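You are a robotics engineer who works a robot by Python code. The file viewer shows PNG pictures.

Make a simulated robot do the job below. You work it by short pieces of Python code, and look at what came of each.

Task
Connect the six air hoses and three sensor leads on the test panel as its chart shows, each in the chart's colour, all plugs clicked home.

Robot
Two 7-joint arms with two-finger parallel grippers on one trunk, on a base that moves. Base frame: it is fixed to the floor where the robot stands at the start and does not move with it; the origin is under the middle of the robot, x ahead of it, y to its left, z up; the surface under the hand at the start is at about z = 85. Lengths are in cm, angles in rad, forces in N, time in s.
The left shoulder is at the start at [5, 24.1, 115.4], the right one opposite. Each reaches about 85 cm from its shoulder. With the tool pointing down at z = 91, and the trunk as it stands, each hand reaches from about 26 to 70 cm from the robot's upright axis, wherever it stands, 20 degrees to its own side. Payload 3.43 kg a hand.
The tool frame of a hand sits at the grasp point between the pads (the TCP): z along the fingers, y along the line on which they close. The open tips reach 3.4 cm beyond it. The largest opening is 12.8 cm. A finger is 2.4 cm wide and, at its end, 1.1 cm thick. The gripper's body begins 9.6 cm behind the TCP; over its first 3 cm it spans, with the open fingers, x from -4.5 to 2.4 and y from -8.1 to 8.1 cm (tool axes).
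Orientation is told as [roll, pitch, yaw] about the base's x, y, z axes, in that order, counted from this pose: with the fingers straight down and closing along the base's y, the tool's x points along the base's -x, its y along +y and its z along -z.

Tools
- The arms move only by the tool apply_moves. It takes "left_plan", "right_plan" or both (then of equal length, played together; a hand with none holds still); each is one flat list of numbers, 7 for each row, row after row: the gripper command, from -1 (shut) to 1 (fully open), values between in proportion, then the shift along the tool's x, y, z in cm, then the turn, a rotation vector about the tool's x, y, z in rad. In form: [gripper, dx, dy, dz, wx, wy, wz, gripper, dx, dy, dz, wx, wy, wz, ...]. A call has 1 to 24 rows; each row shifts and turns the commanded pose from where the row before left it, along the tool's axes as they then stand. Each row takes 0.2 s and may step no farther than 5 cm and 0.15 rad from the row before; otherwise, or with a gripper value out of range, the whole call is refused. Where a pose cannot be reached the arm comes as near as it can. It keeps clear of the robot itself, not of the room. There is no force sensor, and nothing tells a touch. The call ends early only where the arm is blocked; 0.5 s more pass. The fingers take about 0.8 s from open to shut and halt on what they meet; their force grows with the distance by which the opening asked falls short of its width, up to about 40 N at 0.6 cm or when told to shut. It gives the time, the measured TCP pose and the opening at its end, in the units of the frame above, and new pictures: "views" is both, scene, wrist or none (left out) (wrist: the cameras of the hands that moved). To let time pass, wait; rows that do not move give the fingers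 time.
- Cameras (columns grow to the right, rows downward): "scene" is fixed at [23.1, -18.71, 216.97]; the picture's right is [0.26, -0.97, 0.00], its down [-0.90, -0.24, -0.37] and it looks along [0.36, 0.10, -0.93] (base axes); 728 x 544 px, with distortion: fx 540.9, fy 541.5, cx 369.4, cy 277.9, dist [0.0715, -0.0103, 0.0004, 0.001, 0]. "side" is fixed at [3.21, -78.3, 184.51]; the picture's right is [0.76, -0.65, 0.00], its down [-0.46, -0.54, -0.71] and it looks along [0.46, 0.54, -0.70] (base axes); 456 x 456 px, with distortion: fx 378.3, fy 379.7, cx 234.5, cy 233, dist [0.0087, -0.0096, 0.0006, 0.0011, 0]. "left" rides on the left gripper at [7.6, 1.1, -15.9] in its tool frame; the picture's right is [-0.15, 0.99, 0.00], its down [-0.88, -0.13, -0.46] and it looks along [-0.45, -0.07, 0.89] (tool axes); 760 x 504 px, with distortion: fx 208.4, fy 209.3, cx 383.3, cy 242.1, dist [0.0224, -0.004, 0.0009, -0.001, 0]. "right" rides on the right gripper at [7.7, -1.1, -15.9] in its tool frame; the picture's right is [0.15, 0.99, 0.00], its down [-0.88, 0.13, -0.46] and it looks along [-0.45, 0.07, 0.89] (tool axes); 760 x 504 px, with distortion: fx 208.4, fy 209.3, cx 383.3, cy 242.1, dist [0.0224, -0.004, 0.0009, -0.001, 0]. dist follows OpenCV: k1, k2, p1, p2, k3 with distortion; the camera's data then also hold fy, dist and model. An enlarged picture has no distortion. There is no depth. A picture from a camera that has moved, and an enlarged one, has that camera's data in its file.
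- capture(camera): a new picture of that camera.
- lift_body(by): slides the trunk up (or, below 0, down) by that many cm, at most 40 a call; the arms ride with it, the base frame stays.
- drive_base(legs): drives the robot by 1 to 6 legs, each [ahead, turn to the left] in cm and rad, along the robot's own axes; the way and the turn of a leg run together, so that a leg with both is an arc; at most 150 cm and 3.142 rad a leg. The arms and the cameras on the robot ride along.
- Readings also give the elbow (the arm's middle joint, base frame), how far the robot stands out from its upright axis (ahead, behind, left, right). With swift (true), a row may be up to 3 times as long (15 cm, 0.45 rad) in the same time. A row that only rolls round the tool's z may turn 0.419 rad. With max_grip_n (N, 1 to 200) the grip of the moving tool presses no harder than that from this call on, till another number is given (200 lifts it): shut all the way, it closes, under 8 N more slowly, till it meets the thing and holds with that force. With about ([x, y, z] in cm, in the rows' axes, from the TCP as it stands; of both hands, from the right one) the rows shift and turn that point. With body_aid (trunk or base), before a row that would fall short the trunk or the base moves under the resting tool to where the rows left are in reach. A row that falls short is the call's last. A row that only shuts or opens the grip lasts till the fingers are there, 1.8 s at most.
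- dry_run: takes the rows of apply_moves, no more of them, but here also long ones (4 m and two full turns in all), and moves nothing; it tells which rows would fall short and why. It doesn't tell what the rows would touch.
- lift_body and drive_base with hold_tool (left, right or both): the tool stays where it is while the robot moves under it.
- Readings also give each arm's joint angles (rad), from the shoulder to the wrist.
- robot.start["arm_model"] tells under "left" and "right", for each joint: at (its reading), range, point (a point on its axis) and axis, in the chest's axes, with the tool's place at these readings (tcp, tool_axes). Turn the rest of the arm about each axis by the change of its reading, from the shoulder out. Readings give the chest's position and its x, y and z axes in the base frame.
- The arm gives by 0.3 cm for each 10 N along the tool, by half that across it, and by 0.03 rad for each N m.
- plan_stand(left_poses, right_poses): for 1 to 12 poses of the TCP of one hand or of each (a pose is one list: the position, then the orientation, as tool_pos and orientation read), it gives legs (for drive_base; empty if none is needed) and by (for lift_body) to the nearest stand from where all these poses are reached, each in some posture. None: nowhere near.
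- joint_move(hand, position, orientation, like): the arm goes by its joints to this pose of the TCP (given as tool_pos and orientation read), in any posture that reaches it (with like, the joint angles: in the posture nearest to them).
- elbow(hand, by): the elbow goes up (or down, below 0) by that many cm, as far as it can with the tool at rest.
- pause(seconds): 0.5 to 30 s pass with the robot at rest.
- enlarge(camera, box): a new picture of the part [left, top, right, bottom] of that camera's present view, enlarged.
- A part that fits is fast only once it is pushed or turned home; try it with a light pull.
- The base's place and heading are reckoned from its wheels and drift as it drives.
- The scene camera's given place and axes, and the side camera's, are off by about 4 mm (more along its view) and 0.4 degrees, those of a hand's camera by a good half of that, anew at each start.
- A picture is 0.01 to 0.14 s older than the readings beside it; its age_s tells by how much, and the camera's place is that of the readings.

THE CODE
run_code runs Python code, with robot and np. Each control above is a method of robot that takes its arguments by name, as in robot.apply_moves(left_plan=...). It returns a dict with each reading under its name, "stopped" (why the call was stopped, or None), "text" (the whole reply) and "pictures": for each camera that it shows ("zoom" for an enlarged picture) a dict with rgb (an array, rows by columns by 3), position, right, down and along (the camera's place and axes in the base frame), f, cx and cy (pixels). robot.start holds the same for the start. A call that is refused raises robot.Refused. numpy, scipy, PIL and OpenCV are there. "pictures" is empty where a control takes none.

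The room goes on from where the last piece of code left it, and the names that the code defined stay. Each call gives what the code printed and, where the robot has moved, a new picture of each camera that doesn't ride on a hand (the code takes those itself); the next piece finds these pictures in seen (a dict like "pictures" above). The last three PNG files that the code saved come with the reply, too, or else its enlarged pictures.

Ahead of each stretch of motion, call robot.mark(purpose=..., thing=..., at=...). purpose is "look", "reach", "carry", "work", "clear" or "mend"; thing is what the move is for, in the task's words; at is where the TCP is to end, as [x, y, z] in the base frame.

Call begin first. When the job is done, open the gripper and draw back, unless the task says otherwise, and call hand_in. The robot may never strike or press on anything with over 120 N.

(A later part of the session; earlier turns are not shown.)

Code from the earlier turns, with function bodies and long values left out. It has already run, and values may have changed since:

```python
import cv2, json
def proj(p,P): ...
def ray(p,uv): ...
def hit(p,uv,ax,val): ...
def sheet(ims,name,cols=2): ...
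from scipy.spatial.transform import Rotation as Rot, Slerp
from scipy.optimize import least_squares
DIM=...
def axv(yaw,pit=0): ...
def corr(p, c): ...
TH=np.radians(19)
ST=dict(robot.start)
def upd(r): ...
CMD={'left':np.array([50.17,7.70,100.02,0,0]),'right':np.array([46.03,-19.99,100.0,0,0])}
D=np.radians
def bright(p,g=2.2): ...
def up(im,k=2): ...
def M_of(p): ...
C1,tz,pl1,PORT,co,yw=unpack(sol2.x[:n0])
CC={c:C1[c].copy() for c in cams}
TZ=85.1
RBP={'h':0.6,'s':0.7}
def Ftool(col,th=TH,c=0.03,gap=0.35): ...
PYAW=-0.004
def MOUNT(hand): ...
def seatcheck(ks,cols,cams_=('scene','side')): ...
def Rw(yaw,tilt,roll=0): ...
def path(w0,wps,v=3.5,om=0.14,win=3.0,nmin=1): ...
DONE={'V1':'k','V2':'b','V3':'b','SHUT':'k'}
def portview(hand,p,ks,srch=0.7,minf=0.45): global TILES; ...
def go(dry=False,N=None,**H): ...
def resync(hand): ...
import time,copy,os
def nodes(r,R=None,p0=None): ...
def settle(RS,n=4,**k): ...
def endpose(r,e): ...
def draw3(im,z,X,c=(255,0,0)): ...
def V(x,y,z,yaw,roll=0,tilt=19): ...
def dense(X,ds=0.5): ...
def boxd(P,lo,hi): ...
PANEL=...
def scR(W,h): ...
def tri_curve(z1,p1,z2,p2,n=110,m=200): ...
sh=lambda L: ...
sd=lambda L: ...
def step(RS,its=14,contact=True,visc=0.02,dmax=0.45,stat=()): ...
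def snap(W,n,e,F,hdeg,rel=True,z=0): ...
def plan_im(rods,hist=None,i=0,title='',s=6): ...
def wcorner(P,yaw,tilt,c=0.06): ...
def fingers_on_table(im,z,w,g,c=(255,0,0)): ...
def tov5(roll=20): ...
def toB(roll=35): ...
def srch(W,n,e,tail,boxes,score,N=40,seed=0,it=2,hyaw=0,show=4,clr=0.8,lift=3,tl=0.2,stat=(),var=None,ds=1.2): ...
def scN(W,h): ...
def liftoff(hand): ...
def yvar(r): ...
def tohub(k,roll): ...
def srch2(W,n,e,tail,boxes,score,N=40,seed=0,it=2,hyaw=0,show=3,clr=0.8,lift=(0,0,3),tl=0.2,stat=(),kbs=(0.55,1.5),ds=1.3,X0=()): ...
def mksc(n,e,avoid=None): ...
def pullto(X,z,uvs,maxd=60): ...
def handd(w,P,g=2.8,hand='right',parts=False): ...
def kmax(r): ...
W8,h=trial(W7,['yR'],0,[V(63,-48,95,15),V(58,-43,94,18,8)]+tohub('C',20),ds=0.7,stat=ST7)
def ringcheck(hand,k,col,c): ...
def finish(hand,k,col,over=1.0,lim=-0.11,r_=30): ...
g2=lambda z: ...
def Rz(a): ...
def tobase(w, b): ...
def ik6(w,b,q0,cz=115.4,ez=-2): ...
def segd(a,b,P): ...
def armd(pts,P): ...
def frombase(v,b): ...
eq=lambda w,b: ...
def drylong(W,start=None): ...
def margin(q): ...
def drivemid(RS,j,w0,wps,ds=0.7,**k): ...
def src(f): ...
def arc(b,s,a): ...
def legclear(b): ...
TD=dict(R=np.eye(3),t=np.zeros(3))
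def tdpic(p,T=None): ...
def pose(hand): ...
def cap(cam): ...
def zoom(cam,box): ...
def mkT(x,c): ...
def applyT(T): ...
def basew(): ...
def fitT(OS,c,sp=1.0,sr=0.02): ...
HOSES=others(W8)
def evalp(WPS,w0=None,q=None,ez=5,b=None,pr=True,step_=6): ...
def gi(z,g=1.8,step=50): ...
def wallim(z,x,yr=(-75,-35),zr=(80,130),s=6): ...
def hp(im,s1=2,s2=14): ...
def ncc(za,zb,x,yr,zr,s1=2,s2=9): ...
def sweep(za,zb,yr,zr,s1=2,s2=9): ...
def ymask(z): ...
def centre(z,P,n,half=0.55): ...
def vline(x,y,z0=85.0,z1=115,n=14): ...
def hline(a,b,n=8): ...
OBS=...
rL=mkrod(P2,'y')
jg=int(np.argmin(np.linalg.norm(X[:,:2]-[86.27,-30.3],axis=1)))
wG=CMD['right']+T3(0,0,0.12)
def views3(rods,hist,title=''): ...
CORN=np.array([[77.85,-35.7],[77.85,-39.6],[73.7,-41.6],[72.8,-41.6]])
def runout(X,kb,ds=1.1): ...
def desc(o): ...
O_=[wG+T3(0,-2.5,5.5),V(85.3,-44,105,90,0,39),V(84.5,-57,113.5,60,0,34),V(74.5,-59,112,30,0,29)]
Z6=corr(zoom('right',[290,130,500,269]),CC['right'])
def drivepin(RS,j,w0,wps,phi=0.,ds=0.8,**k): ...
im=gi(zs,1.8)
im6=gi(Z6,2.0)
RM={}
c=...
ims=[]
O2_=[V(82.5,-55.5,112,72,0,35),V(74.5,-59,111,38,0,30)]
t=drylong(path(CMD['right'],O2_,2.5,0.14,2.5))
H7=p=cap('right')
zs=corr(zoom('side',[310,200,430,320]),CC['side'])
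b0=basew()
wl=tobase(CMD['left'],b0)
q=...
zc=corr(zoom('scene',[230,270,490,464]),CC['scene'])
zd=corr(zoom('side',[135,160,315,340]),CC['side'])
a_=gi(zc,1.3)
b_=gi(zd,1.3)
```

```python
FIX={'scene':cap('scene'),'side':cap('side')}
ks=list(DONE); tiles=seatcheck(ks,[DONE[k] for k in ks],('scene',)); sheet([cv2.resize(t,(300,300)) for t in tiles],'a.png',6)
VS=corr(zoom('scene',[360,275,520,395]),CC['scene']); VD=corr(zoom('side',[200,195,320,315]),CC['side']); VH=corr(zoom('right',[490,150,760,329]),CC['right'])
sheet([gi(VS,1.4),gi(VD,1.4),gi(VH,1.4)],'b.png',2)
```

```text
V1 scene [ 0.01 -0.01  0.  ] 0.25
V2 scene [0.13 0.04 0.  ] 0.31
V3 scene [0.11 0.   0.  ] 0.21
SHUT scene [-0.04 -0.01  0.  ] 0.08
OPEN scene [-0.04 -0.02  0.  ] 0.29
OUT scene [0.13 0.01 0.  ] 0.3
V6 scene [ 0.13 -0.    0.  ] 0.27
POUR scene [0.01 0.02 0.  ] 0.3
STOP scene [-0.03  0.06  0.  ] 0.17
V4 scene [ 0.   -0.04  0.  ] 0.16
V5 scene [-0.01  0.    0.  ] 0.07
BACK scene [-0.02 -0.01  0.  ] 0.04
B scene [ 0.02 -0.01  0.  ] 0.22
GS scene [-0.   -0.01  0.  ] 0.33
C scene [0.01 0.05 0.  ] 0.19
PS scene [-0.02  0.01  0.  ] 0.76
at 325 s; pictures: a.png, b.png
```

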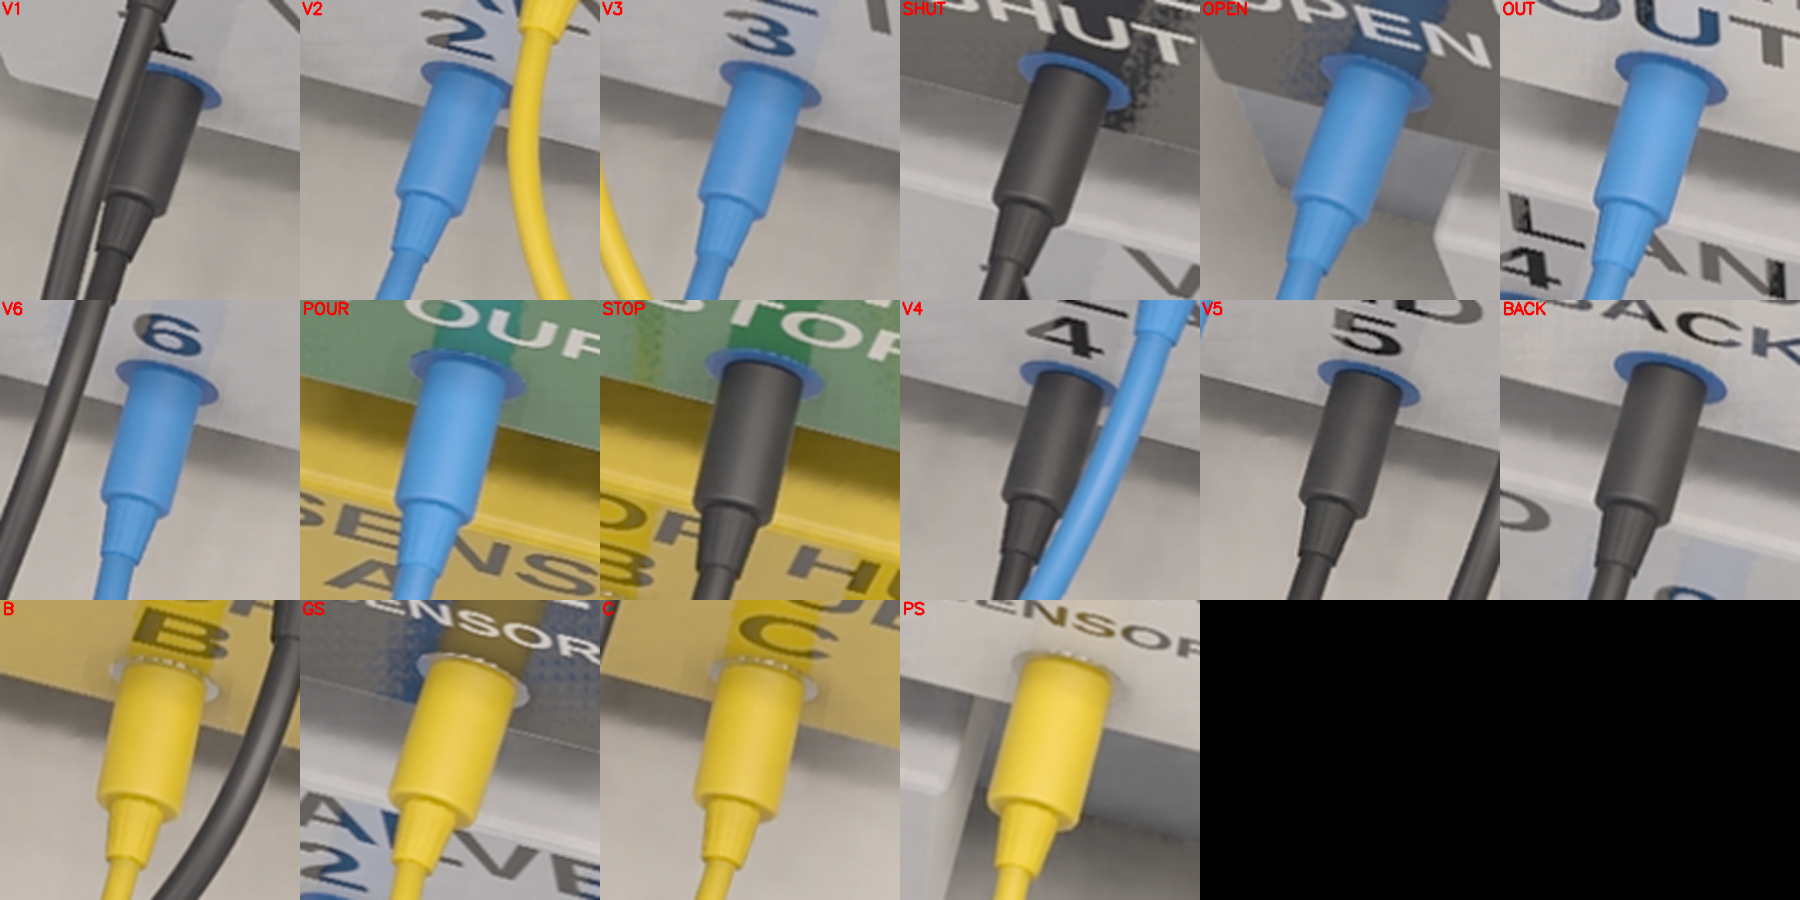

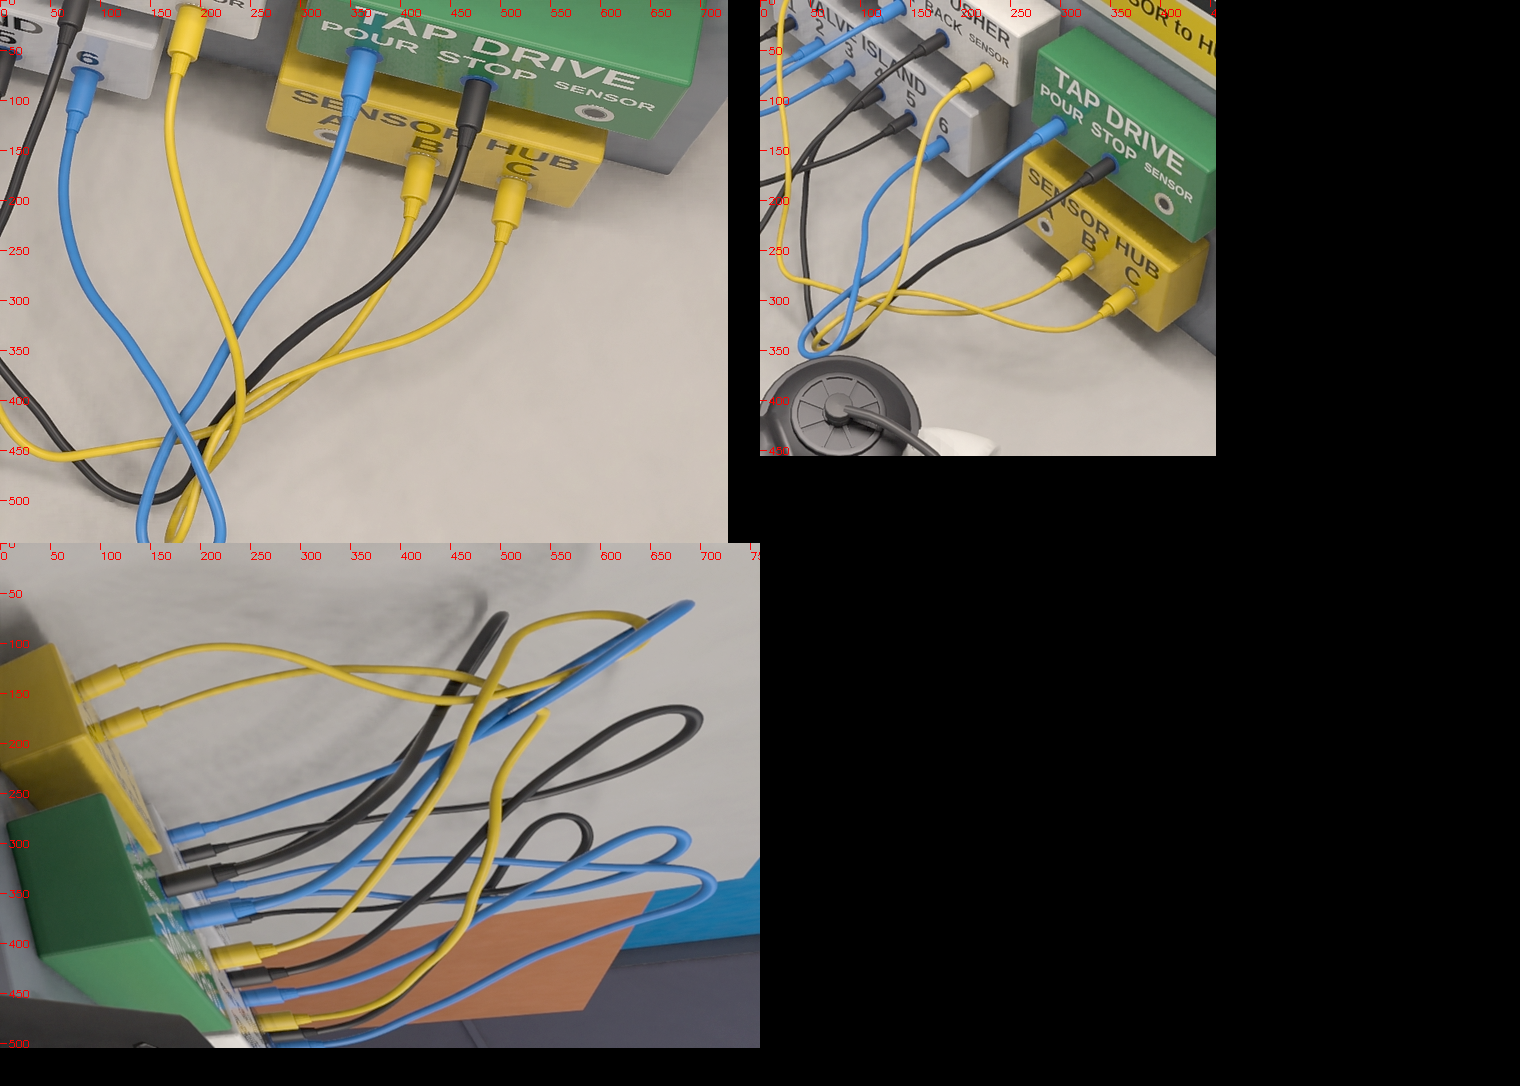

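```python
robot.mark(purpose='carry',thing='third yellow sensor lead, to the free strip in front of the panel',at=[43.5,-55,90.5])
r=upd(robot.drive_base(legs=[[0,D(-72)]],hold_tool='right'))
print(r['stopped']); print(r['text'][:900]); print(pose('right')[0],CMD['right'])
```

```text
None
time_s: 335.5
left_tool_pos: [37.71, -5.54, 104.18]
left_orientation: [0.005, -0.081, 0.005]
left_width: 3.04
left_joint angles: [1.773, 1.333, -1.297, 2.234, 1.841, -1.862, 0.939]
left_elbow: [18.19, 16.18, 117.09]
right_tool_pos: [73.64, -57.62, 110.97]
right_orientation: [-0.002, -0.519, 0.671]
right_width: 0.28
right_joint angles: [1.672, 0.44, -1.082, 0.862, 1.417, -1.529, -0.258]
right_elbow: [38.54, -73.04, 118.42]
trunk travel left (down, up): [-31.9, 8.2]
robot x, y, heading: [4.68, -37.59, 0.008]
stands out: [71.6, 28.0, 60.3, 42.7]
chest position: [4.73, -37.65, 114.81]
chest axes: [[1.0, 0.0085, -0.0001], [-0.0085, 1.0, 0.0], [0.0001, 0.0, 1.0]]
[ 75.12 -57.27 110.96] [ 74.5  -59.   111.     0.66   0.52   0.  ]
at 335 s; pictures: scene, side
```

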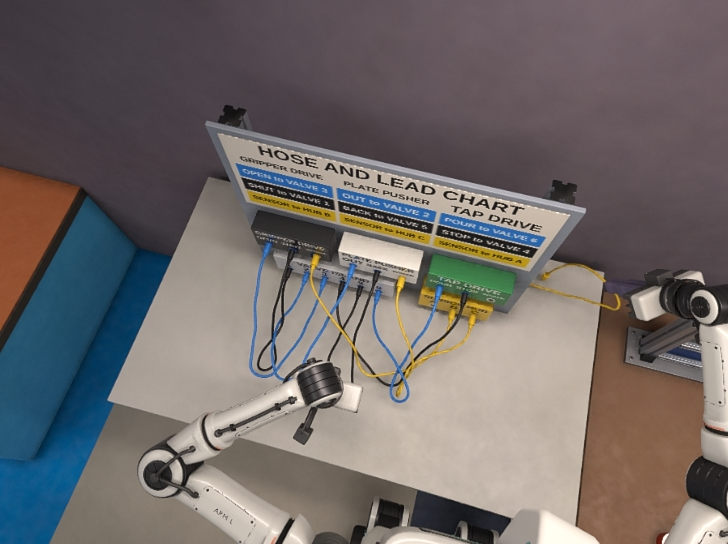

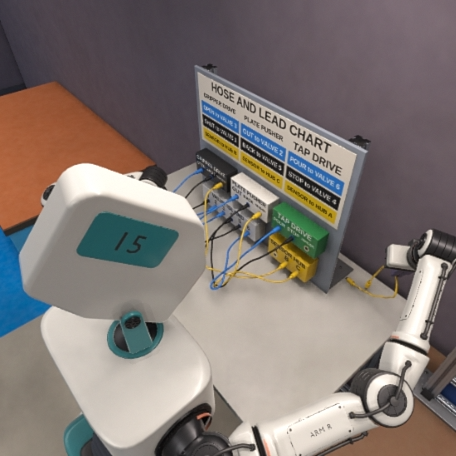

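```python
resync('right'); resync('left'); b0=basew(); print(b0,np.degrees(b0[2]))
pl=cap('left'); pr_=cap('right'); ims=[]
for p in (pl,pr_):
    im=bright(p,1.3).copy()
    for k in PORT: cv2.circle(im,tuple(np.round(proj(p,PORT[k])).astype(int)),2,(255,0,0),1)
    for P in ([84.84,-37.81,85.86],[87.73,-41.24,85.55],[72.84,-41.62,85.05]): cv2.circle(im,tuple(np.round(proj(p,P)).astype(int)),2,(0,255,0),1)
    ims.append(im)
sheet(ims,'a.png',2)
OL,tiles=portview('left',pl,list(PORT),1.6); sheet([cv2.resize(t,(300,300)) for t in tiles],'b.png',6); print({k:v[2] for k,v in OL.items()})
c=np.r_[b0[:2],0]; x=fitT([OL],c,2,0.04)
```

```text
[  5.81 -38.7    0.03] 1.6540395039033506
Traceback (most recent call last):
  File "code203", line 10, in <module>
    OL,tiles=portview('left',pl,list(PORT),1.6); sheet([cv2.resize(t,(300,300)) for t in tiles],'b.png',6); print({k:v[2] for k,v in OL.items()})
                                                 ~~~~~^^^^^^^^^^^^^^^^^^^^^^^^^^^^^^^^^^^^^^^^^^^^^^^^^^^^
  File "code5", line 6, in sheet
    h=max(i.shape[0] for i in ims); w=max(i.shape[1] for i in ims)
ValueError: max() iterable argument is empty
at 335 s; pictures: a.png
```

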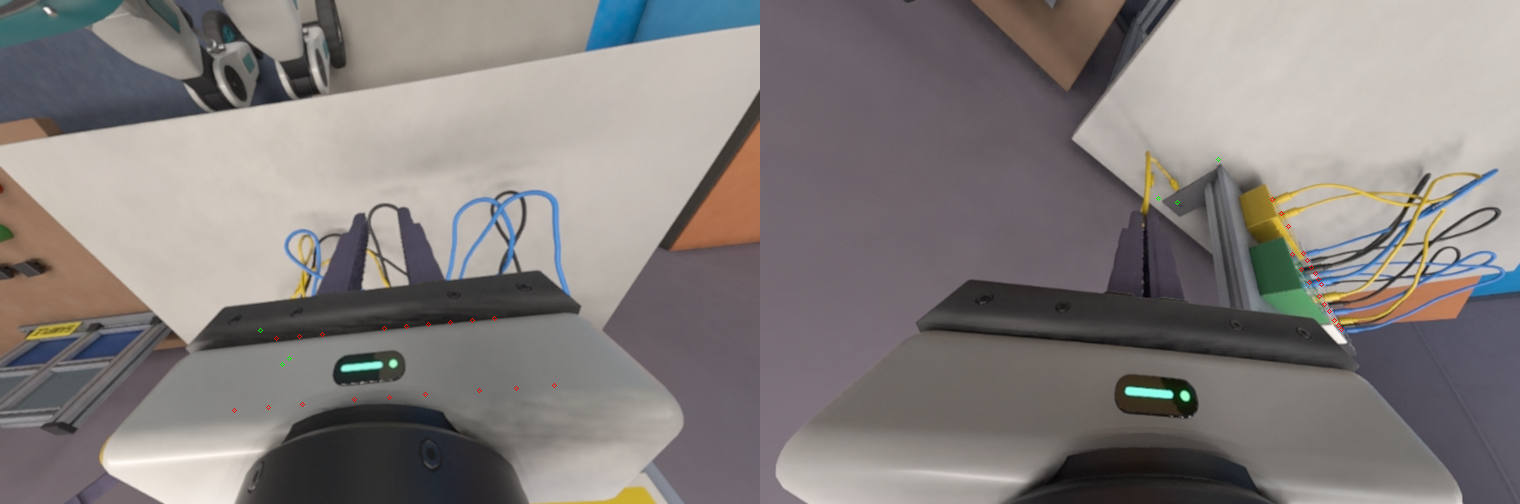

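```python
Za=corr(zoom('right',[375,145,501,229]),CC['right']); Zb=corr(zoom('right',[470,170,596,254]),CC['right']); Zc=corr(zoom('right',[290,90,416,174]),CC['right'])
ims=[]
for z in (Za,Zb,Zc):
    im=gi(z,1.6)
    for P in ([84.84,-37.81,85.86],[87.73,-41.24,85.55],[87.83,-34.37,85.55],[72.84,-41.62,85.05],PORT['B'],PORT['C'],PORT['A']): cv2.circle(im,tuple(np.round(proj(z,P)).astype(int)),3,(255,0,0),1)
    ims.append(im)
sheet(ims,'a.png',2); print(hit(H7,(314.5,142),2,85.05))
```

```text
[ 90.53 -63.67  85.05]
at 335 s; pictures: a.png
```

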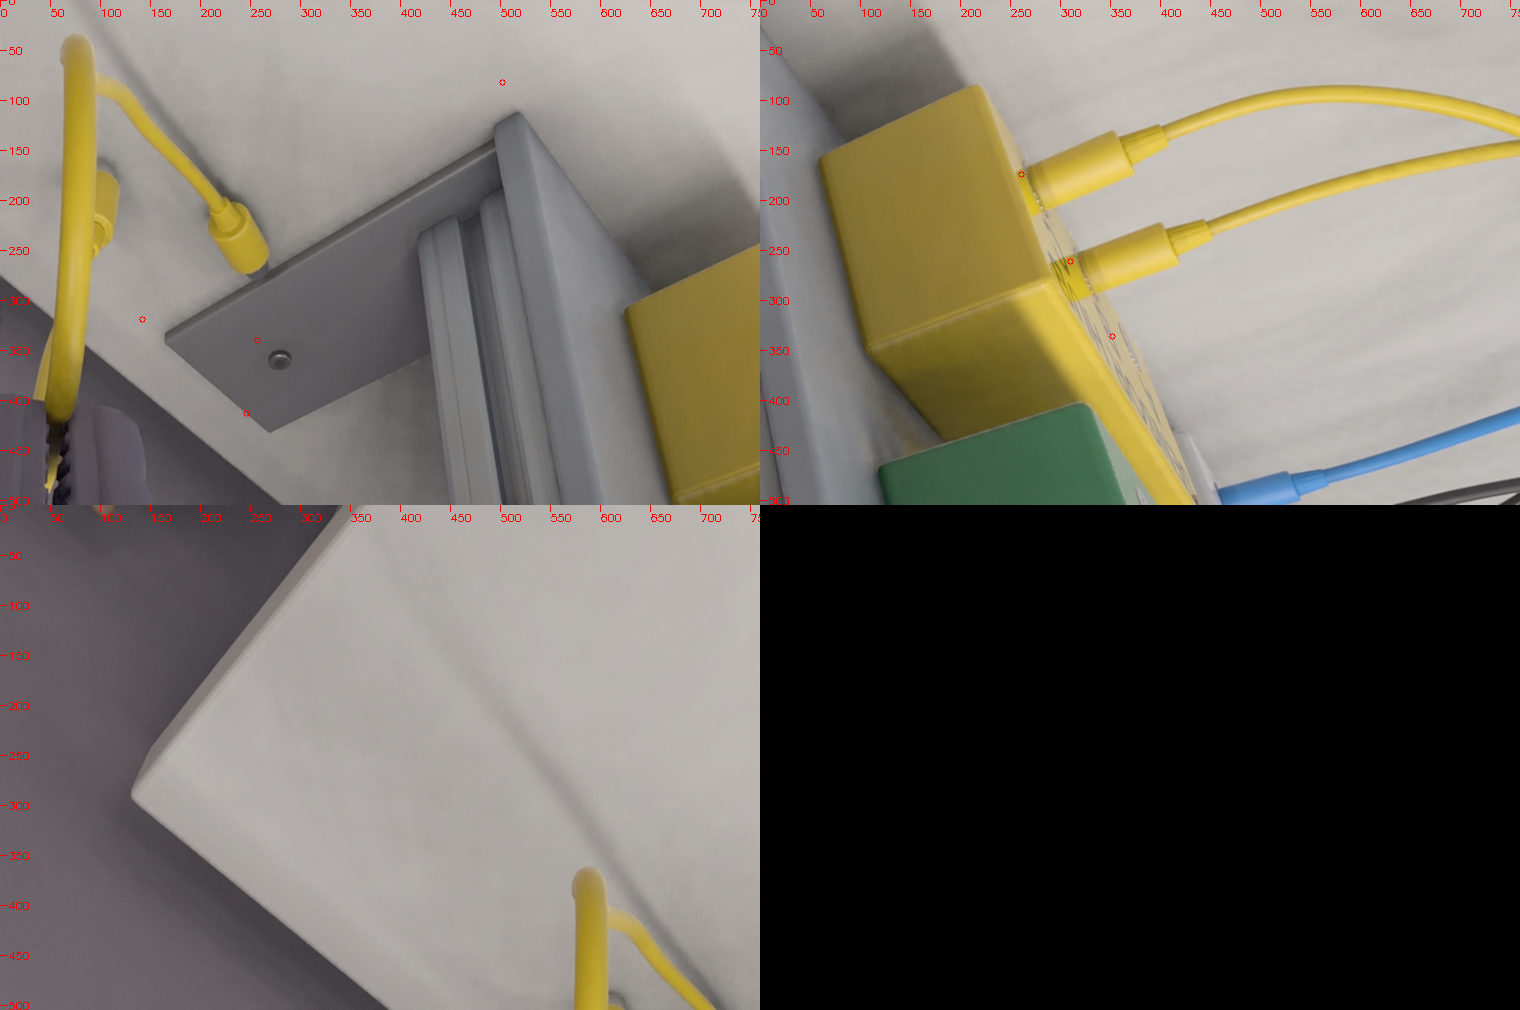

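```python
LM=[(Za,[84.84,-37.81,85.86],(280,361)),(Za,[87.73,-41.24,85.55],(166,339)),(Za,[87.83,-34.37,85.55],(270,431)),(Za,[72.84,-41.62,85.05],(518,113)),(Zc,[90.53,-63.67,85.05],(133,289)),(Zb,PORT['C'],(273,191)),(Zb,PORT['B'],(319,276))]
c=np.r_[b0[:2],0]
s=least_squares(lambda x:np.r_[np.concatenate([(proj(tdpic(z,mkT(x,c)),P)-uv)/3 for z,P,uv in LM]),x[3]/0.1],np.zeros(4),loss='soft_l1'); print(s.x,np.degrees(s.x[2]),s.fun.round(1))
T=mkT(s.x,c); applyT(T); b0=basew(); print(b0,np.degrees(b0[2]),CMD['right'][:3],np.degrees(CMD['right'][3:]),TD)
Za=tdpic(Za,T)
zc=corr(zoom('scene',[520,245,641,335]),CC['scene']); zd=corr(zoom('side',[330,240,406,316]),CC['side']); sheet([gi(zc,1.5),gi(zd,1.5)],'a.png',2)
print('inner',hit(Za,(250,262),2,85.8),hit(Za,(222,205),2,86.2))
```

```text
[-0.07 -0.54 -0.01  0.09] -0.6570908891788602 [-0.8 -0.4 -0.5  0.1 -1.2 -0.3  0.1 -1.1  0.2  0.5  0.4  1.1  1.3  0.5  0.9]
[  5.75 -39.24   0.02] 0.9969486147244905 [ 74.83 -58.6  111.06] [38.9  29.74 -0.1 ] {'R': array([[ 1.  , -0.01,  0.  ],
       [ 0.01,  1.  ,  0.  ],
       [ 0.  ,  0.  ,  1.  ]]), 't': array([ 0.68, -1.64,  0.09])}
inner [ 82.72 -42.49  85.8 ] [ 81.73 -45.43  86.2 ]
at 335 s; pictures: a.png
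```

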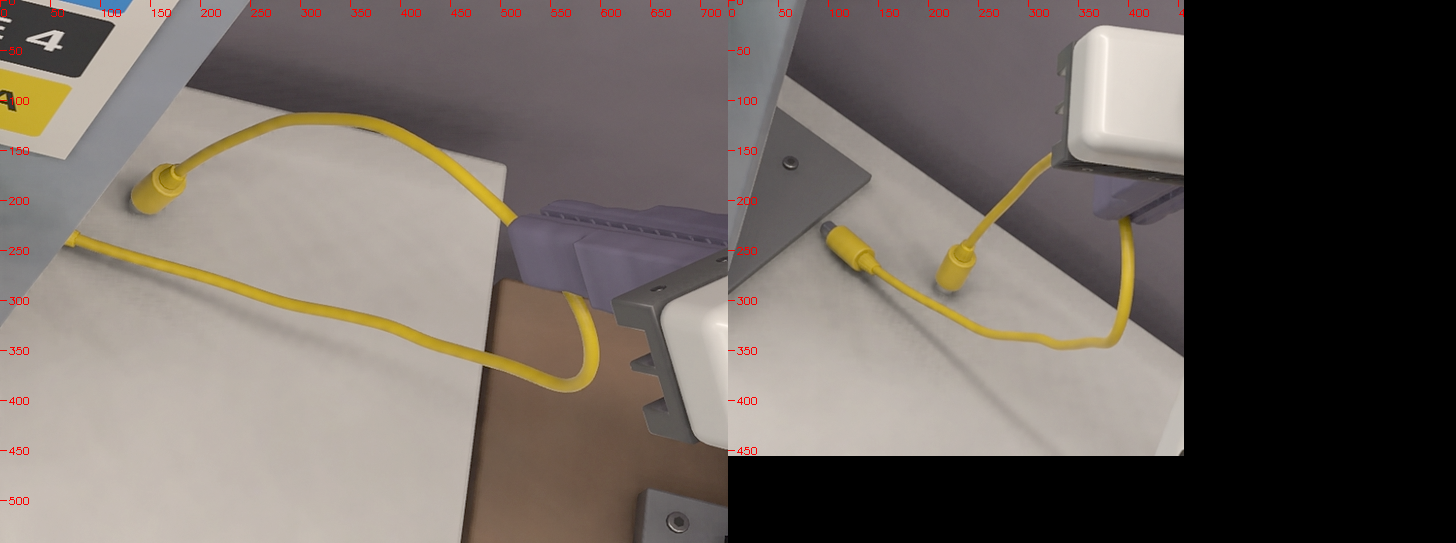

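```python
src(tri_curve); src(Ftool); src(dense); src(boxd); print(DIM,RBP,TH,PYAW); print(PANEL.min(0),PANEL.max(0),len(PANEL))
sheet([up(gi(VS,1.4,25),2)],'a.png',1); sheet([up(gi(VD,1.4,25),3)],'b.png',1)
```

```text
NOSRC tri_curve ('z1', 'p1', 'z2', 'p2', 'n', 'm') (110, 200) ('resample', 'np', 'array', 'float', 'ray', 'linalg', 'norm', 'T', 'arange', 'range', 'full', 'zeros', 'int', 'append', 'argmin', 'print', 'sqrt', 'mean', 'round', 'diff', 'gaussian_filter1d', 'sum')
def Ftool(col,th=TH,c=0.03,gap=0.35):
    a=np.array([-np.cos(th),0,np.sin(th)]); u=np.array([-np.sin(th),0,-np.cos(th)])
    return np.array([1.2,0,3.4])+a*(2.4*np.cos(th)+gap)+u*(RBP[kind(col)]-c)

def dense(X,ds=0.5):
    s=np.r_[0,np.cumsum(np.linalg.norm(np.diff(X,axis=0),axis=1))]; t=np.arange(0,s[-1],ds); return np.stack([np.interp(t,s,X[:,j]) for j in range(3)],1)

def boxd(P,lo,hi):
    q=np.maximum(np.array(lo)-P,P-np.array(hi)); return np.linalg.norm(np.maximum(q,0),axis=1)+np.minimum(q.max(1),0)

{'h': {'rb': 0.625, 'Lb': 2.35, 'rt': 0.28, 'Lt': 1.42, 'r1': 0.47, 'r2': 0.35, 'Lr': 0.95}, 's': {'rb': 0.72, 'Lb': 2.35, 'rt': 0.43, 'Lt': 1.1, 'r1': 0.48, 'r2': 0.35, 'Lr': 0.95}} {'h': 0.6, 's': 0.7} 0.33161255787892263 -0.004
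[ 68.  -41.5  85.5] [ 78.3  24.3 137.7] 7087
at 335 s; pictures: a.png, b.png
```

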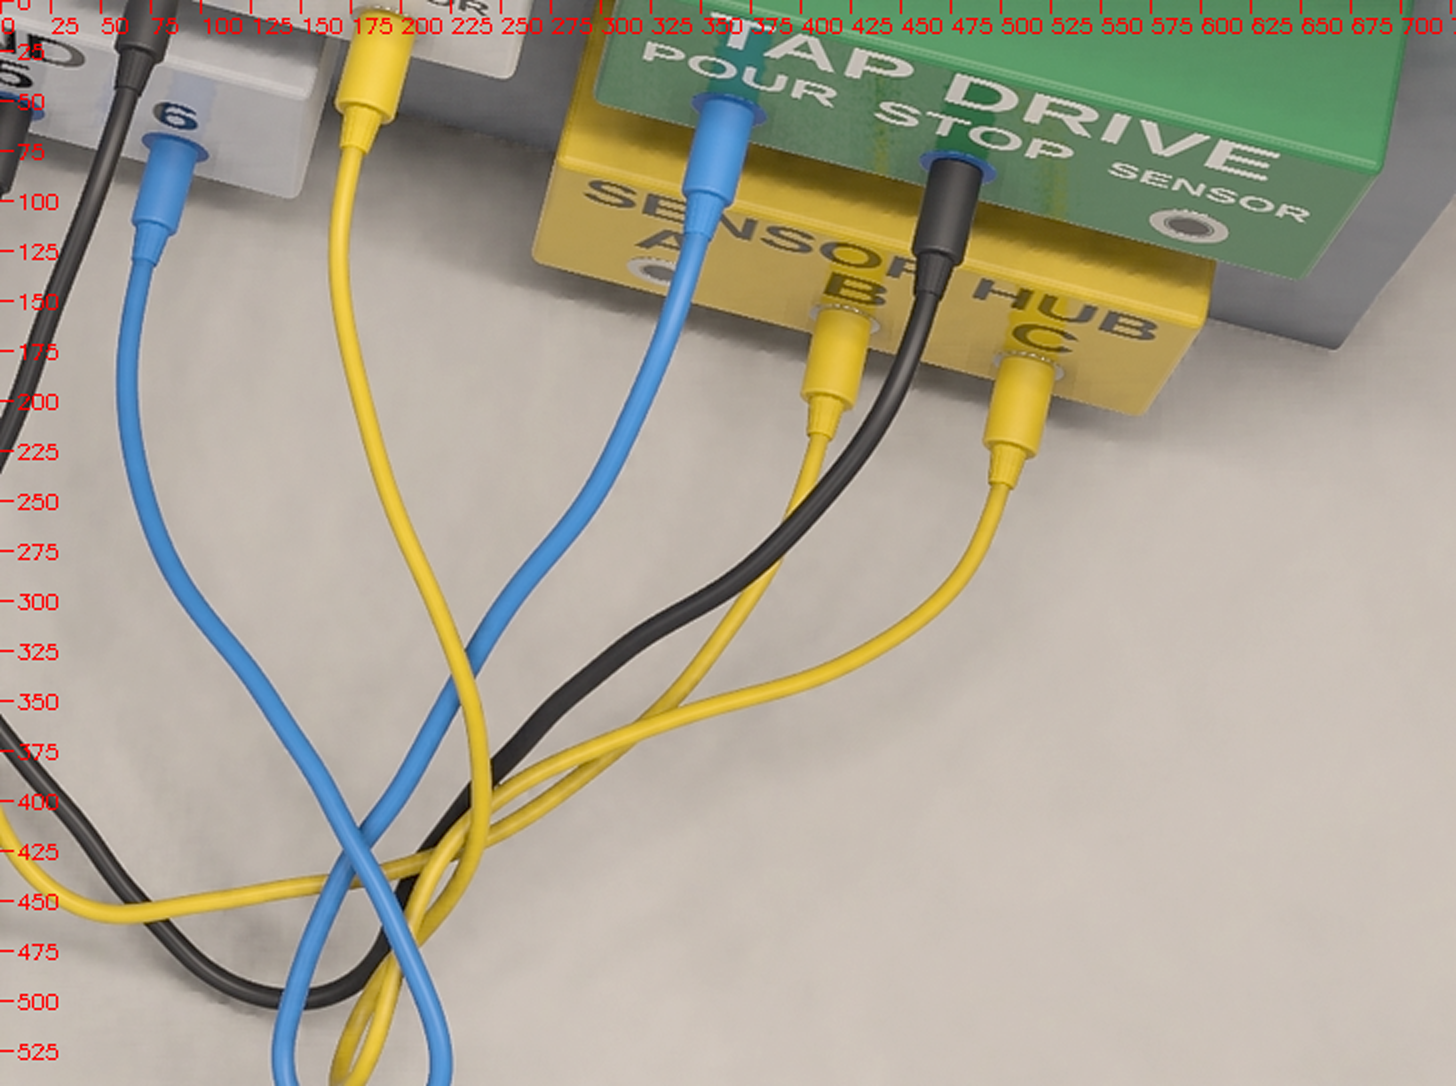

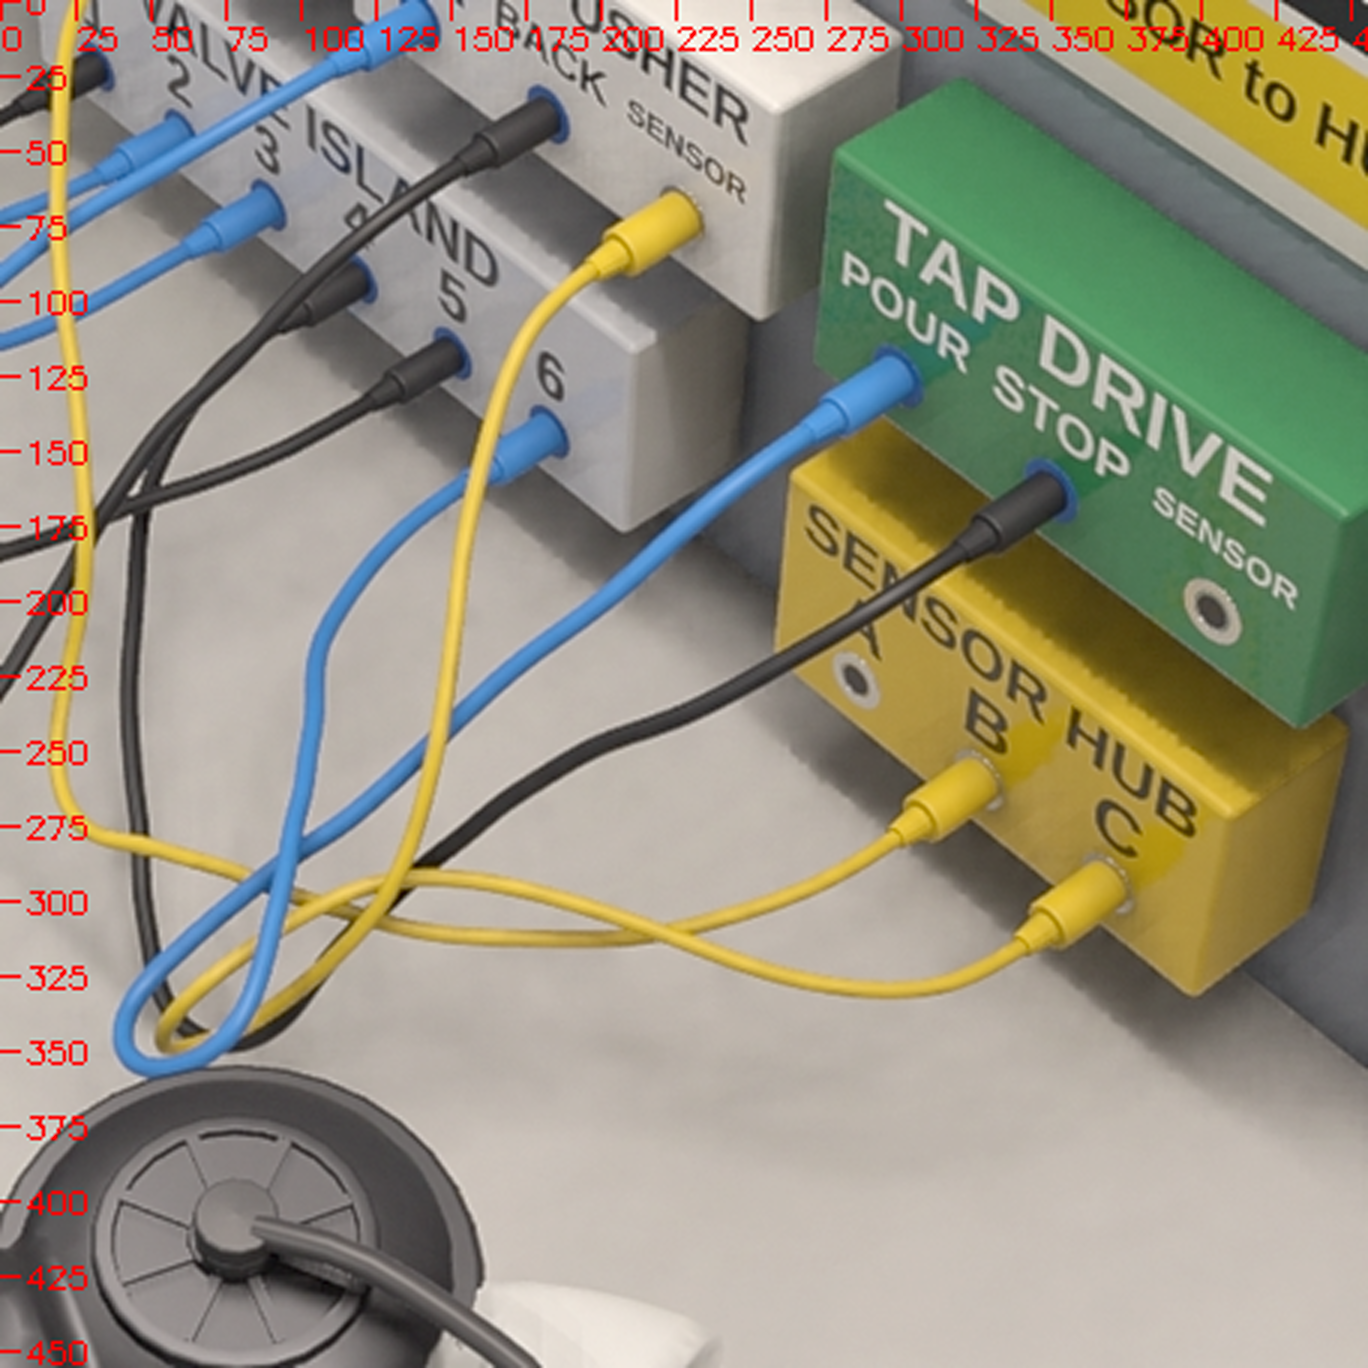

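```python
def tc(a,b): 
    X=tri_curve(VS,(np.array(a,float)-0.5)/2,VD,(np.array(b,float)-1)/3); return X
CR={}
CR['STOP']=tc([(957,165),(927,293),(905,370),(860,455),(800,525),(730,585),(640,638),(560,705),(490,785),(430,850),(400,910),(375,965),(320,997)],[(1050,490),(965,548),(880,605),(790,660),(700,705),(600,745),(510,805),(430,865),(380,920),(330,975),(280,1025),(235,1045)])
CR['POUR']=tc([(728,105),(695,235),(670,320),(635,410),(585,505),(515,595),(460,690),(415,770),(365,840),(320,915),(290,1000),(283,1060)],[(895,378),(810,435),(740,480),(660,555),(580,620),(490,690),(400,775),(310,845),(220,910),(150,980),(122,1035)])
CR['B']=tc([(843,317),(818,435),(795,510),(745,605),(690,685),(610,755),(520,820),(430,858),(330,882),(220,902),(120,915)],[(980,783),(897,835),(820,880),(730,915),(630,937),(520,938),(410,928),(310,902),(220,867),(140,845),(90,838)])
CR['C']=tc([(1027,365),(1002,487),(975,560),(920,620),(840,668),(740,700),(640,730),(550,768),(480,812),(432,865),(405,940),(380,1020)],[(1110,885),(1022,942),(960,978),(880,992),(790,980),(690,942),(590,905),(490,880),(410,876),(330,900),(250,950),(185,1005)])
CR['PS']=tc([(380,15),(352,150),(338,250),(350,380),(390,500),(440,610),(475,720),(482,810),(465,875),(425,930),(385,975),(350,1030)],[(683,212),(595,268),(535,325),(495,425),(465,550),(445,690),(420,820),(385,900),(330,965),(270,1010),(220,1035)])
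for k,X in CR.items(): print(k,dense(X,3).round(1).tolist())
```

```text
err 0.04 len 30.4
err 0.04 len 27.7
err 0.03 len 27.7
err 0.04 len 27.0
err 0.04 len 29.3
STOP [[67.8, -28.5, 104.0], [64.8, -28.4, 103.9], [61.8, -28.2, 103.5], [59.4, -27.2, 102.2], [57.4, -25.7, 100.5], [56.0, -23.9, 98.5], [54.6, -22.5, 96.3], [52.8, -21.3, 94.2], [51.5, -20.4, 91.7], [49.6, -19.8, 89.4], [47.7, -18.7, 87.6]]
POUR [[67.9, -22.7, 104.0], [64.9, -22.7, 103.8], [61.9, -22.5, 103.5], [59.5, -22.1, 101.9], [57.3, -21.2, 100.0], [55.2, -20.3, 98.1], [53.0, -19.6, 96.1], [50.9, -18.7, 94.3], [48.5, -17.8, 92.7], [45.8, -17.7, 91.5]]
B [[67.8, -27.5, 91.3], [64.8, -27.5, 91.6], [61.9, -27.2, 91.6], [59.0, -26.4, 91.5], [56.2, -25.2, 91.6], [53.8, -23.4, 91.9], [51.6, -21.4, 92.2], [50.0, -18.9, 92.4], [48.6, -16.3, 92.6], [47.6, -13.6, 91.9]]
C [[67.8, -32.4, 91.4], [64.8, -32.4, 91.7], [61.8, -32.0, 91.6], [59.4, -30.3, 91.7], [57.5, -28.2, 92.5], [55.8, -25.8, 93.3], [54.1, -23.4, 93.8], [52.0, -21.3, 94.0], [49.3, -20.1, 93.6], [46.4, -20.0, 93.2]]
PS [[68.0, -14.0, 103.9], [65.0, -14.1, 103.9], [62.1, -14.4, 103.4], [59.9, -15.3, 101.5], [57.8, -16.7, 100.1], [55.6, -18.6, 99.2], [53.8, -20.1, 97.3], [52.1, -21.0, 95.1], [50.2, -21.1, 92.8], [48.5, -20.1, 90.5]]
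at 335 s; pictures: none, as the robot has not moved
```

```python
def plugpts(k): return PORT[k]-np.linspace(0.3,2.0,5)[:,None]*axv(PYAW)
def bootpts(k): return PORT[k]-np.linspace(2.6,3.3,3)[:,None]*axv(PYAW)
CD={k:dense(X,0.4)[8:] for k,X in CR.items()}
def clr(w,g,parts=False):
    d={}
    for k in ('B','C','STOP','POUR'):
        d[k+'p']=min(handd(w,plugpts(k),g)-(0.72 if k in 'BC' else 0.625),handd(w,bootpts(k),g)-0.45); d[k]=handd(w,CD[k],g)-(0.24 if k in('B','C') else 0.3)
    d['panel']=handd(w,PANEL,g); R=Rw(*w[3:]); d['tab']=min((w[:3]+R@[x,y,z])[2] for x,y,z in [(2.5,6.4,-9.6),(2.5,-6.4,-9.6),(2.5,6.4,-18),(2.5,-6.4,-18),(10.3,0.6,-15.5),(10.3,-2.8,-15.5)])-TZ
    return d
def wA(th,roll,back=0,gap=0.35,k='A'): return np.r_[PORT[k]-back*axv(PYAW)-Rw(PYAW,D(th),D(roll))@Ftool('y',D(th),gap=gap),PYAW,D(th),D(roll)]
for th in (10,19,27,35):
    for roll in (45,50,55,60,65,70):
        d=clr(wA(th,roll),1.35); d2=clr(wA(th,roll),2.2); d3=clr(wA(th,roll,2.2),1.35)
        print(th,roll,' '.join('%s %.1f/%.1f/%.1f'%(k,d[k],d2[k],d3[k]) for k in ('Bp','B','Cp','C','STOPp','STOP','POUR','panel')),'tab %.1f'%d['tab'])
```

```text
10 45 Bp 0.2/-0.2/0.5 B 0.7/0.2/0.6 Cp 3.1/2.6/3.3 C 3.4/3.0/2.8 STOPp -1.1/-1.1/-0.4 STOP -0.9/-0.9/-0.6 POUR 3.6/3.6/4.0 panel -0.5/-0.5/1.6 tab 10.4
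10 50 Bp -0.1/-0.5/0.2 B 0.3/-0.1/0.2 Cp 2.4/2.0/2.7 C 2.8/2.4/2.3 STOPp -0.7/-0.7/-0.3 STOP -0.5/-0.5/-0.1 POUR 4.7/4.7/4.9 panel -0.3/-0.3/1.6 tab 9.2
10 55 Bp -0.4/-0.9/-0.2 B -0.0/-0.4/-0.1 Cp 1.7/1.3/2.0 C 2.1/1.7/1.7 STOPp 0.0/0.0/0.3 STOP 0.1/0.1/0.4 POUR 5.7/5.7/5.5 panel -0.5/-0.5/1.6 tab 8.1
10 60 Bp -0.8/-1.2/-0.4 B -0.4/-0.7/-0.5 Cp 1.0/0.6/1.4 C 1.4/0.9/1.1 STOPp 1.2/1.2/1.5 STOP 1.2/1.2/1.5 POUR 6.8/6.5/6.0 panel -0.5/-0.5/1.6 tab 6.9
10 65 Bp -1.2/-1.6/-0.4 B -0.7/-0.7/-0.8 Cp 0.2/-0.2/0.7 C 0.6/0.2/0.4 STOPp 2.4/2.4/2.7 STOP 2.3/2.3/2.6 POUR 7.4/7.0/6.5 panel -0.5/-0.5/1.6 tab 5.7
10 70 Bp -1.5/-1.3/-0.4 B -0.7/-0.7/-1.2 Cp -0.6/-0.9/0.3 C -0.2/-0.6/-0.3 STOPp 3.6/3.6/3.9 STOP 3.5/3.5/3.7 POUR 7.8/7.5/7.0 panel -0.5/-0.5/1.6 tab 4.5
19 45 Bp 0.2/-0.2/0.6 B 0.6/0.2/0.5 Cp 3.1/2.7/3.6 C 3.2/2.8/2.2 STOPp -0.5/-0.5/1.6 STOP -0.8/-0.8/-0.1 POUR 3.5/3.5/4.0 panel 0.5/0.5/2.7 tab 9.9
19 50 Bp -0.1/-0.5/0.3 B 0.3/-0.1/0.2 Cp 2.5/2.1/3.0 C 2.6/2.2/1.7 STOPp -0.3/-0.3/1.6 STOP -0.4/-0.4/0.3 POUR 4.4/4.4/4.6 panel 0.5/0.5/2.7 tab 8.8
19 55 Bp -0.4/-0.9/0.2 B -0.0/-0.5/-0.1 Cp 1.9/1.5/2.5 C 2.0/1.5/1.2 STOPp 0.3/0.3/1.8 STOP 0.1/0.1/0.8 POUR 5.4/5.4/5.1 panel 0.5/0.5/2.7 tab 7.6
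19 60 Bp -0.8/-1.0/0.2 B -0.4/-0.8/-0.5 Cp 1.3/0.8/2.1 C 1.2/0.8/0.6 STOPp 1.5/1.5/2.4 STOP 1.1/1.1/1.7 POUR 6.4/6.1/5.6 panel 0.5/0.5/2.7 tab 6.5
19 65 Bp -0.9/-1.4/0.2 B -0.8/-1.2/-0.8 Cp 0.5/0.1/1.7 C 0.5/0.1/-0.0 STOPp 2.7/2.7/3.4 STOP 2.1/2.1/2.7 POUR 6.9/6.5/6.1 panel 0.5/0.5/2.7 tab 5.4
19 70 Bp -1.3/-1.0/0.3 B -1.2/-0.8/-1.2 Cp -0.3/-0.4/1.6 C -0.3/-0.7/-0.5 STOPp 3.8/3.8/4.4 STOP 3.2/3.2/3.7 POUR 7.4/7.0/6.6 panel 0.5/0.5/2.7 tab 4.3
27 45 Bp 0.2/-0.2/0.7 B 0.6/0.2/0.4 Cp 3.3/2.9/3.9 C 2.8/2.5/1.6 STOPp 1.2/1.2/2.5 STOP -0.7/-0.7/0.3 POUR 3.3/3.3/3.7 panel 0.5/0.5/2.7 tab 9.2
27 50 Bp -0.1/-0.5/0.6 B 0.3/-0.2/0.1 Cp 2.7/2.3/3.5 C 2.2/1.8/1.2 STOPp 1.2/1.2/3.4 STOP -0.3/-0.3/0.7 POUR 4.1/4.1/4.3 panel 0.5/0.5/2.7 tab 8.2
27 55 Bp -0.4/-0.6/0.5 B -0.1/-0.5/-0.2 Cp 2.1/1.7/3.2 C 1.6/1.2/0.7 STOPp 1.3/1.3/3.4 STOP 0.2/0.2/1.2 POUR 5.0/5.0/4.8 panel 0.5/0.5/2.7 tab 7.1
27 60 Bp -0.5/-1.0/0.6 B -0.4/-0.8/-0.5 Cp 1.5/1.1/2.9 C 0.9/0.5/0.1 STOPp 2.0/2.0/3.8 STOP 1.0/1.0/1.9 POUR 5.9/5.7/5.3 panel 0.5/0.5/2.7 tab 6.1
27 65 Bp -0.9/-1.3/0.7 B -0.8/-1.2/-0.9 Cp 1.0/0.7/2.7 C 0.3/-0.1/-0.4 STOPp 3.0/3.0/4.4 STOP 1.9/1.9/2.8 POUR 6.6/6.2/5.8 panel 0.5/0.5/2.7 tab 5.0
27 70 Bp -1.2/-1.0/0.8 B -1.2/-0.8/-1.2 Cp 0.8/0.8/2.7 C -0.4/-0.8/-0.9 STOPp 4.1/4.1/5.3 STOP 2.9/2.9/3.7 POUR 7.0/6.7/6.2 panel 0.5/0.5/2.7 tab 4.0
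35 45 Bp 0.3/-0.1/0.9 B 0.6/0.1/0.4 Cp 3.5/3.1/4.3 C 2.2/1.9/1.0 STOPp 2.3/2.3/4.0 STOP -0.4/-0.4/0.5 POUR 3.0/3.0/3.5 panel 0.5/0.5/2.7 tab 8.5
35 50 Bp 0.0/-0.3/0.8 B 0.3/-0.2/0.1 Cp 3.0/2.6/4.0 C 1.7/1.3/0.5 STOPp 2.8/2.8/4.6 STOP -0.0/-0.0/1.2 POUR 3.7/3.7/4.1 panel 0.5/0.5/2.7 tab 7.5
35 55 Bp -0.2/-0.6/0.9 B -0.1/-0.5/-0.2 Cp 2.5/2.2/3.8 C 1.1/0.7/0.1 STOPp 2.8/2.8/5.0 STOP 0.4/0.4/1.6 POUR 4.5/4.5/4.6 panel 0.5/0.5/2.7 tab 6.5
35 60 Bp -0.5/-0.8/1.0 B -0.4/-0.9/-0.5 Cp 2.1/1.9/3.7 C 0.5/0.1/-0.3 STOPp 3.2/3.2/5.2 STOP 1.0/1.0/2.2 POUR 5.3/5.3/5.0 panel 0.5/0.5/2.7 tab 5.5
35 65 Bp -0.7/-0.7/1.1 B -0.8/-1.1/-0.9 Cp 1.9/1.8/3.6 C -0.1/-0.4/-0.8 STOPp 3.9/3.9/5.7 STOP 1.8/1.8/2.9 POUR 6.1/5.8/5.4 panel 0.5/0.5/2.7 tab 4.6
35 70 Bp -0.6/-0.6/1.2 B -1.1/-0.8/-1.2 Cp 1.9/1.9/3.7 C -0.6/-1.0/-1.2 STOPp 4.7/4.7/6.3 STOP 2.5/2.5/3.7 POUR 6.7/6.3/5.9 panel 0.5/0.5/2.7 tab 3.6
at 335 s; pictures: none, as the robot has not moved
```

```python
t,M=MOUNT('right')
def totool(z,uv,x=1.2):
    d=M@(M_of(H7).T@ray(z,uv)); return t+d*(x-t[0])/d[0]
pr_=cap('right'); Zf=corr(zoom('right',[310,200,466,303]),CC['right'])
def totool(z,uv,x=1.2):
    d=M@(M_of(pr_).T@ray(z,uv)); return t+d*(x-t[0])/d[0]
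# rectify the fingers' near face into tool (y,z)
s=60; Y,Zt=np.meshgrid(np.arange(-4,4,1/s),np.arange(4,-8,-1/s)); Pt=np.stack([np.full_like(Y,1.2),Y,Zt],-1); Pw=pr_['position']+((Pt-t)@M)@M_of(pr_).T
uv=proj(Zf,Pw).astype(np.float32); im=cv2.remap(bright(Zf,1.8),uv[...,0],uv[...,1],cv2.INTER_CUBIC)
for y in range(-4,4): cv2.line(im,(int((y+4)*s),0),(int((y+4)*s),719),(255,0,0),1)
for z in range(-8,4): cv2.line(im,(0,int((4-z)*s)),(479,int((4-z)*s)),(255,0,0),1); cv2.putText(im,str(z),(2,int((4-z)*s)-2),0,0.45,(255,255,0),1)
zs=zoom('scene',[595,255,728,354])
sheet([im,bright(zs,1.5)],'a.png',2)
```

```text
at 335 s; pictures: a.png
```

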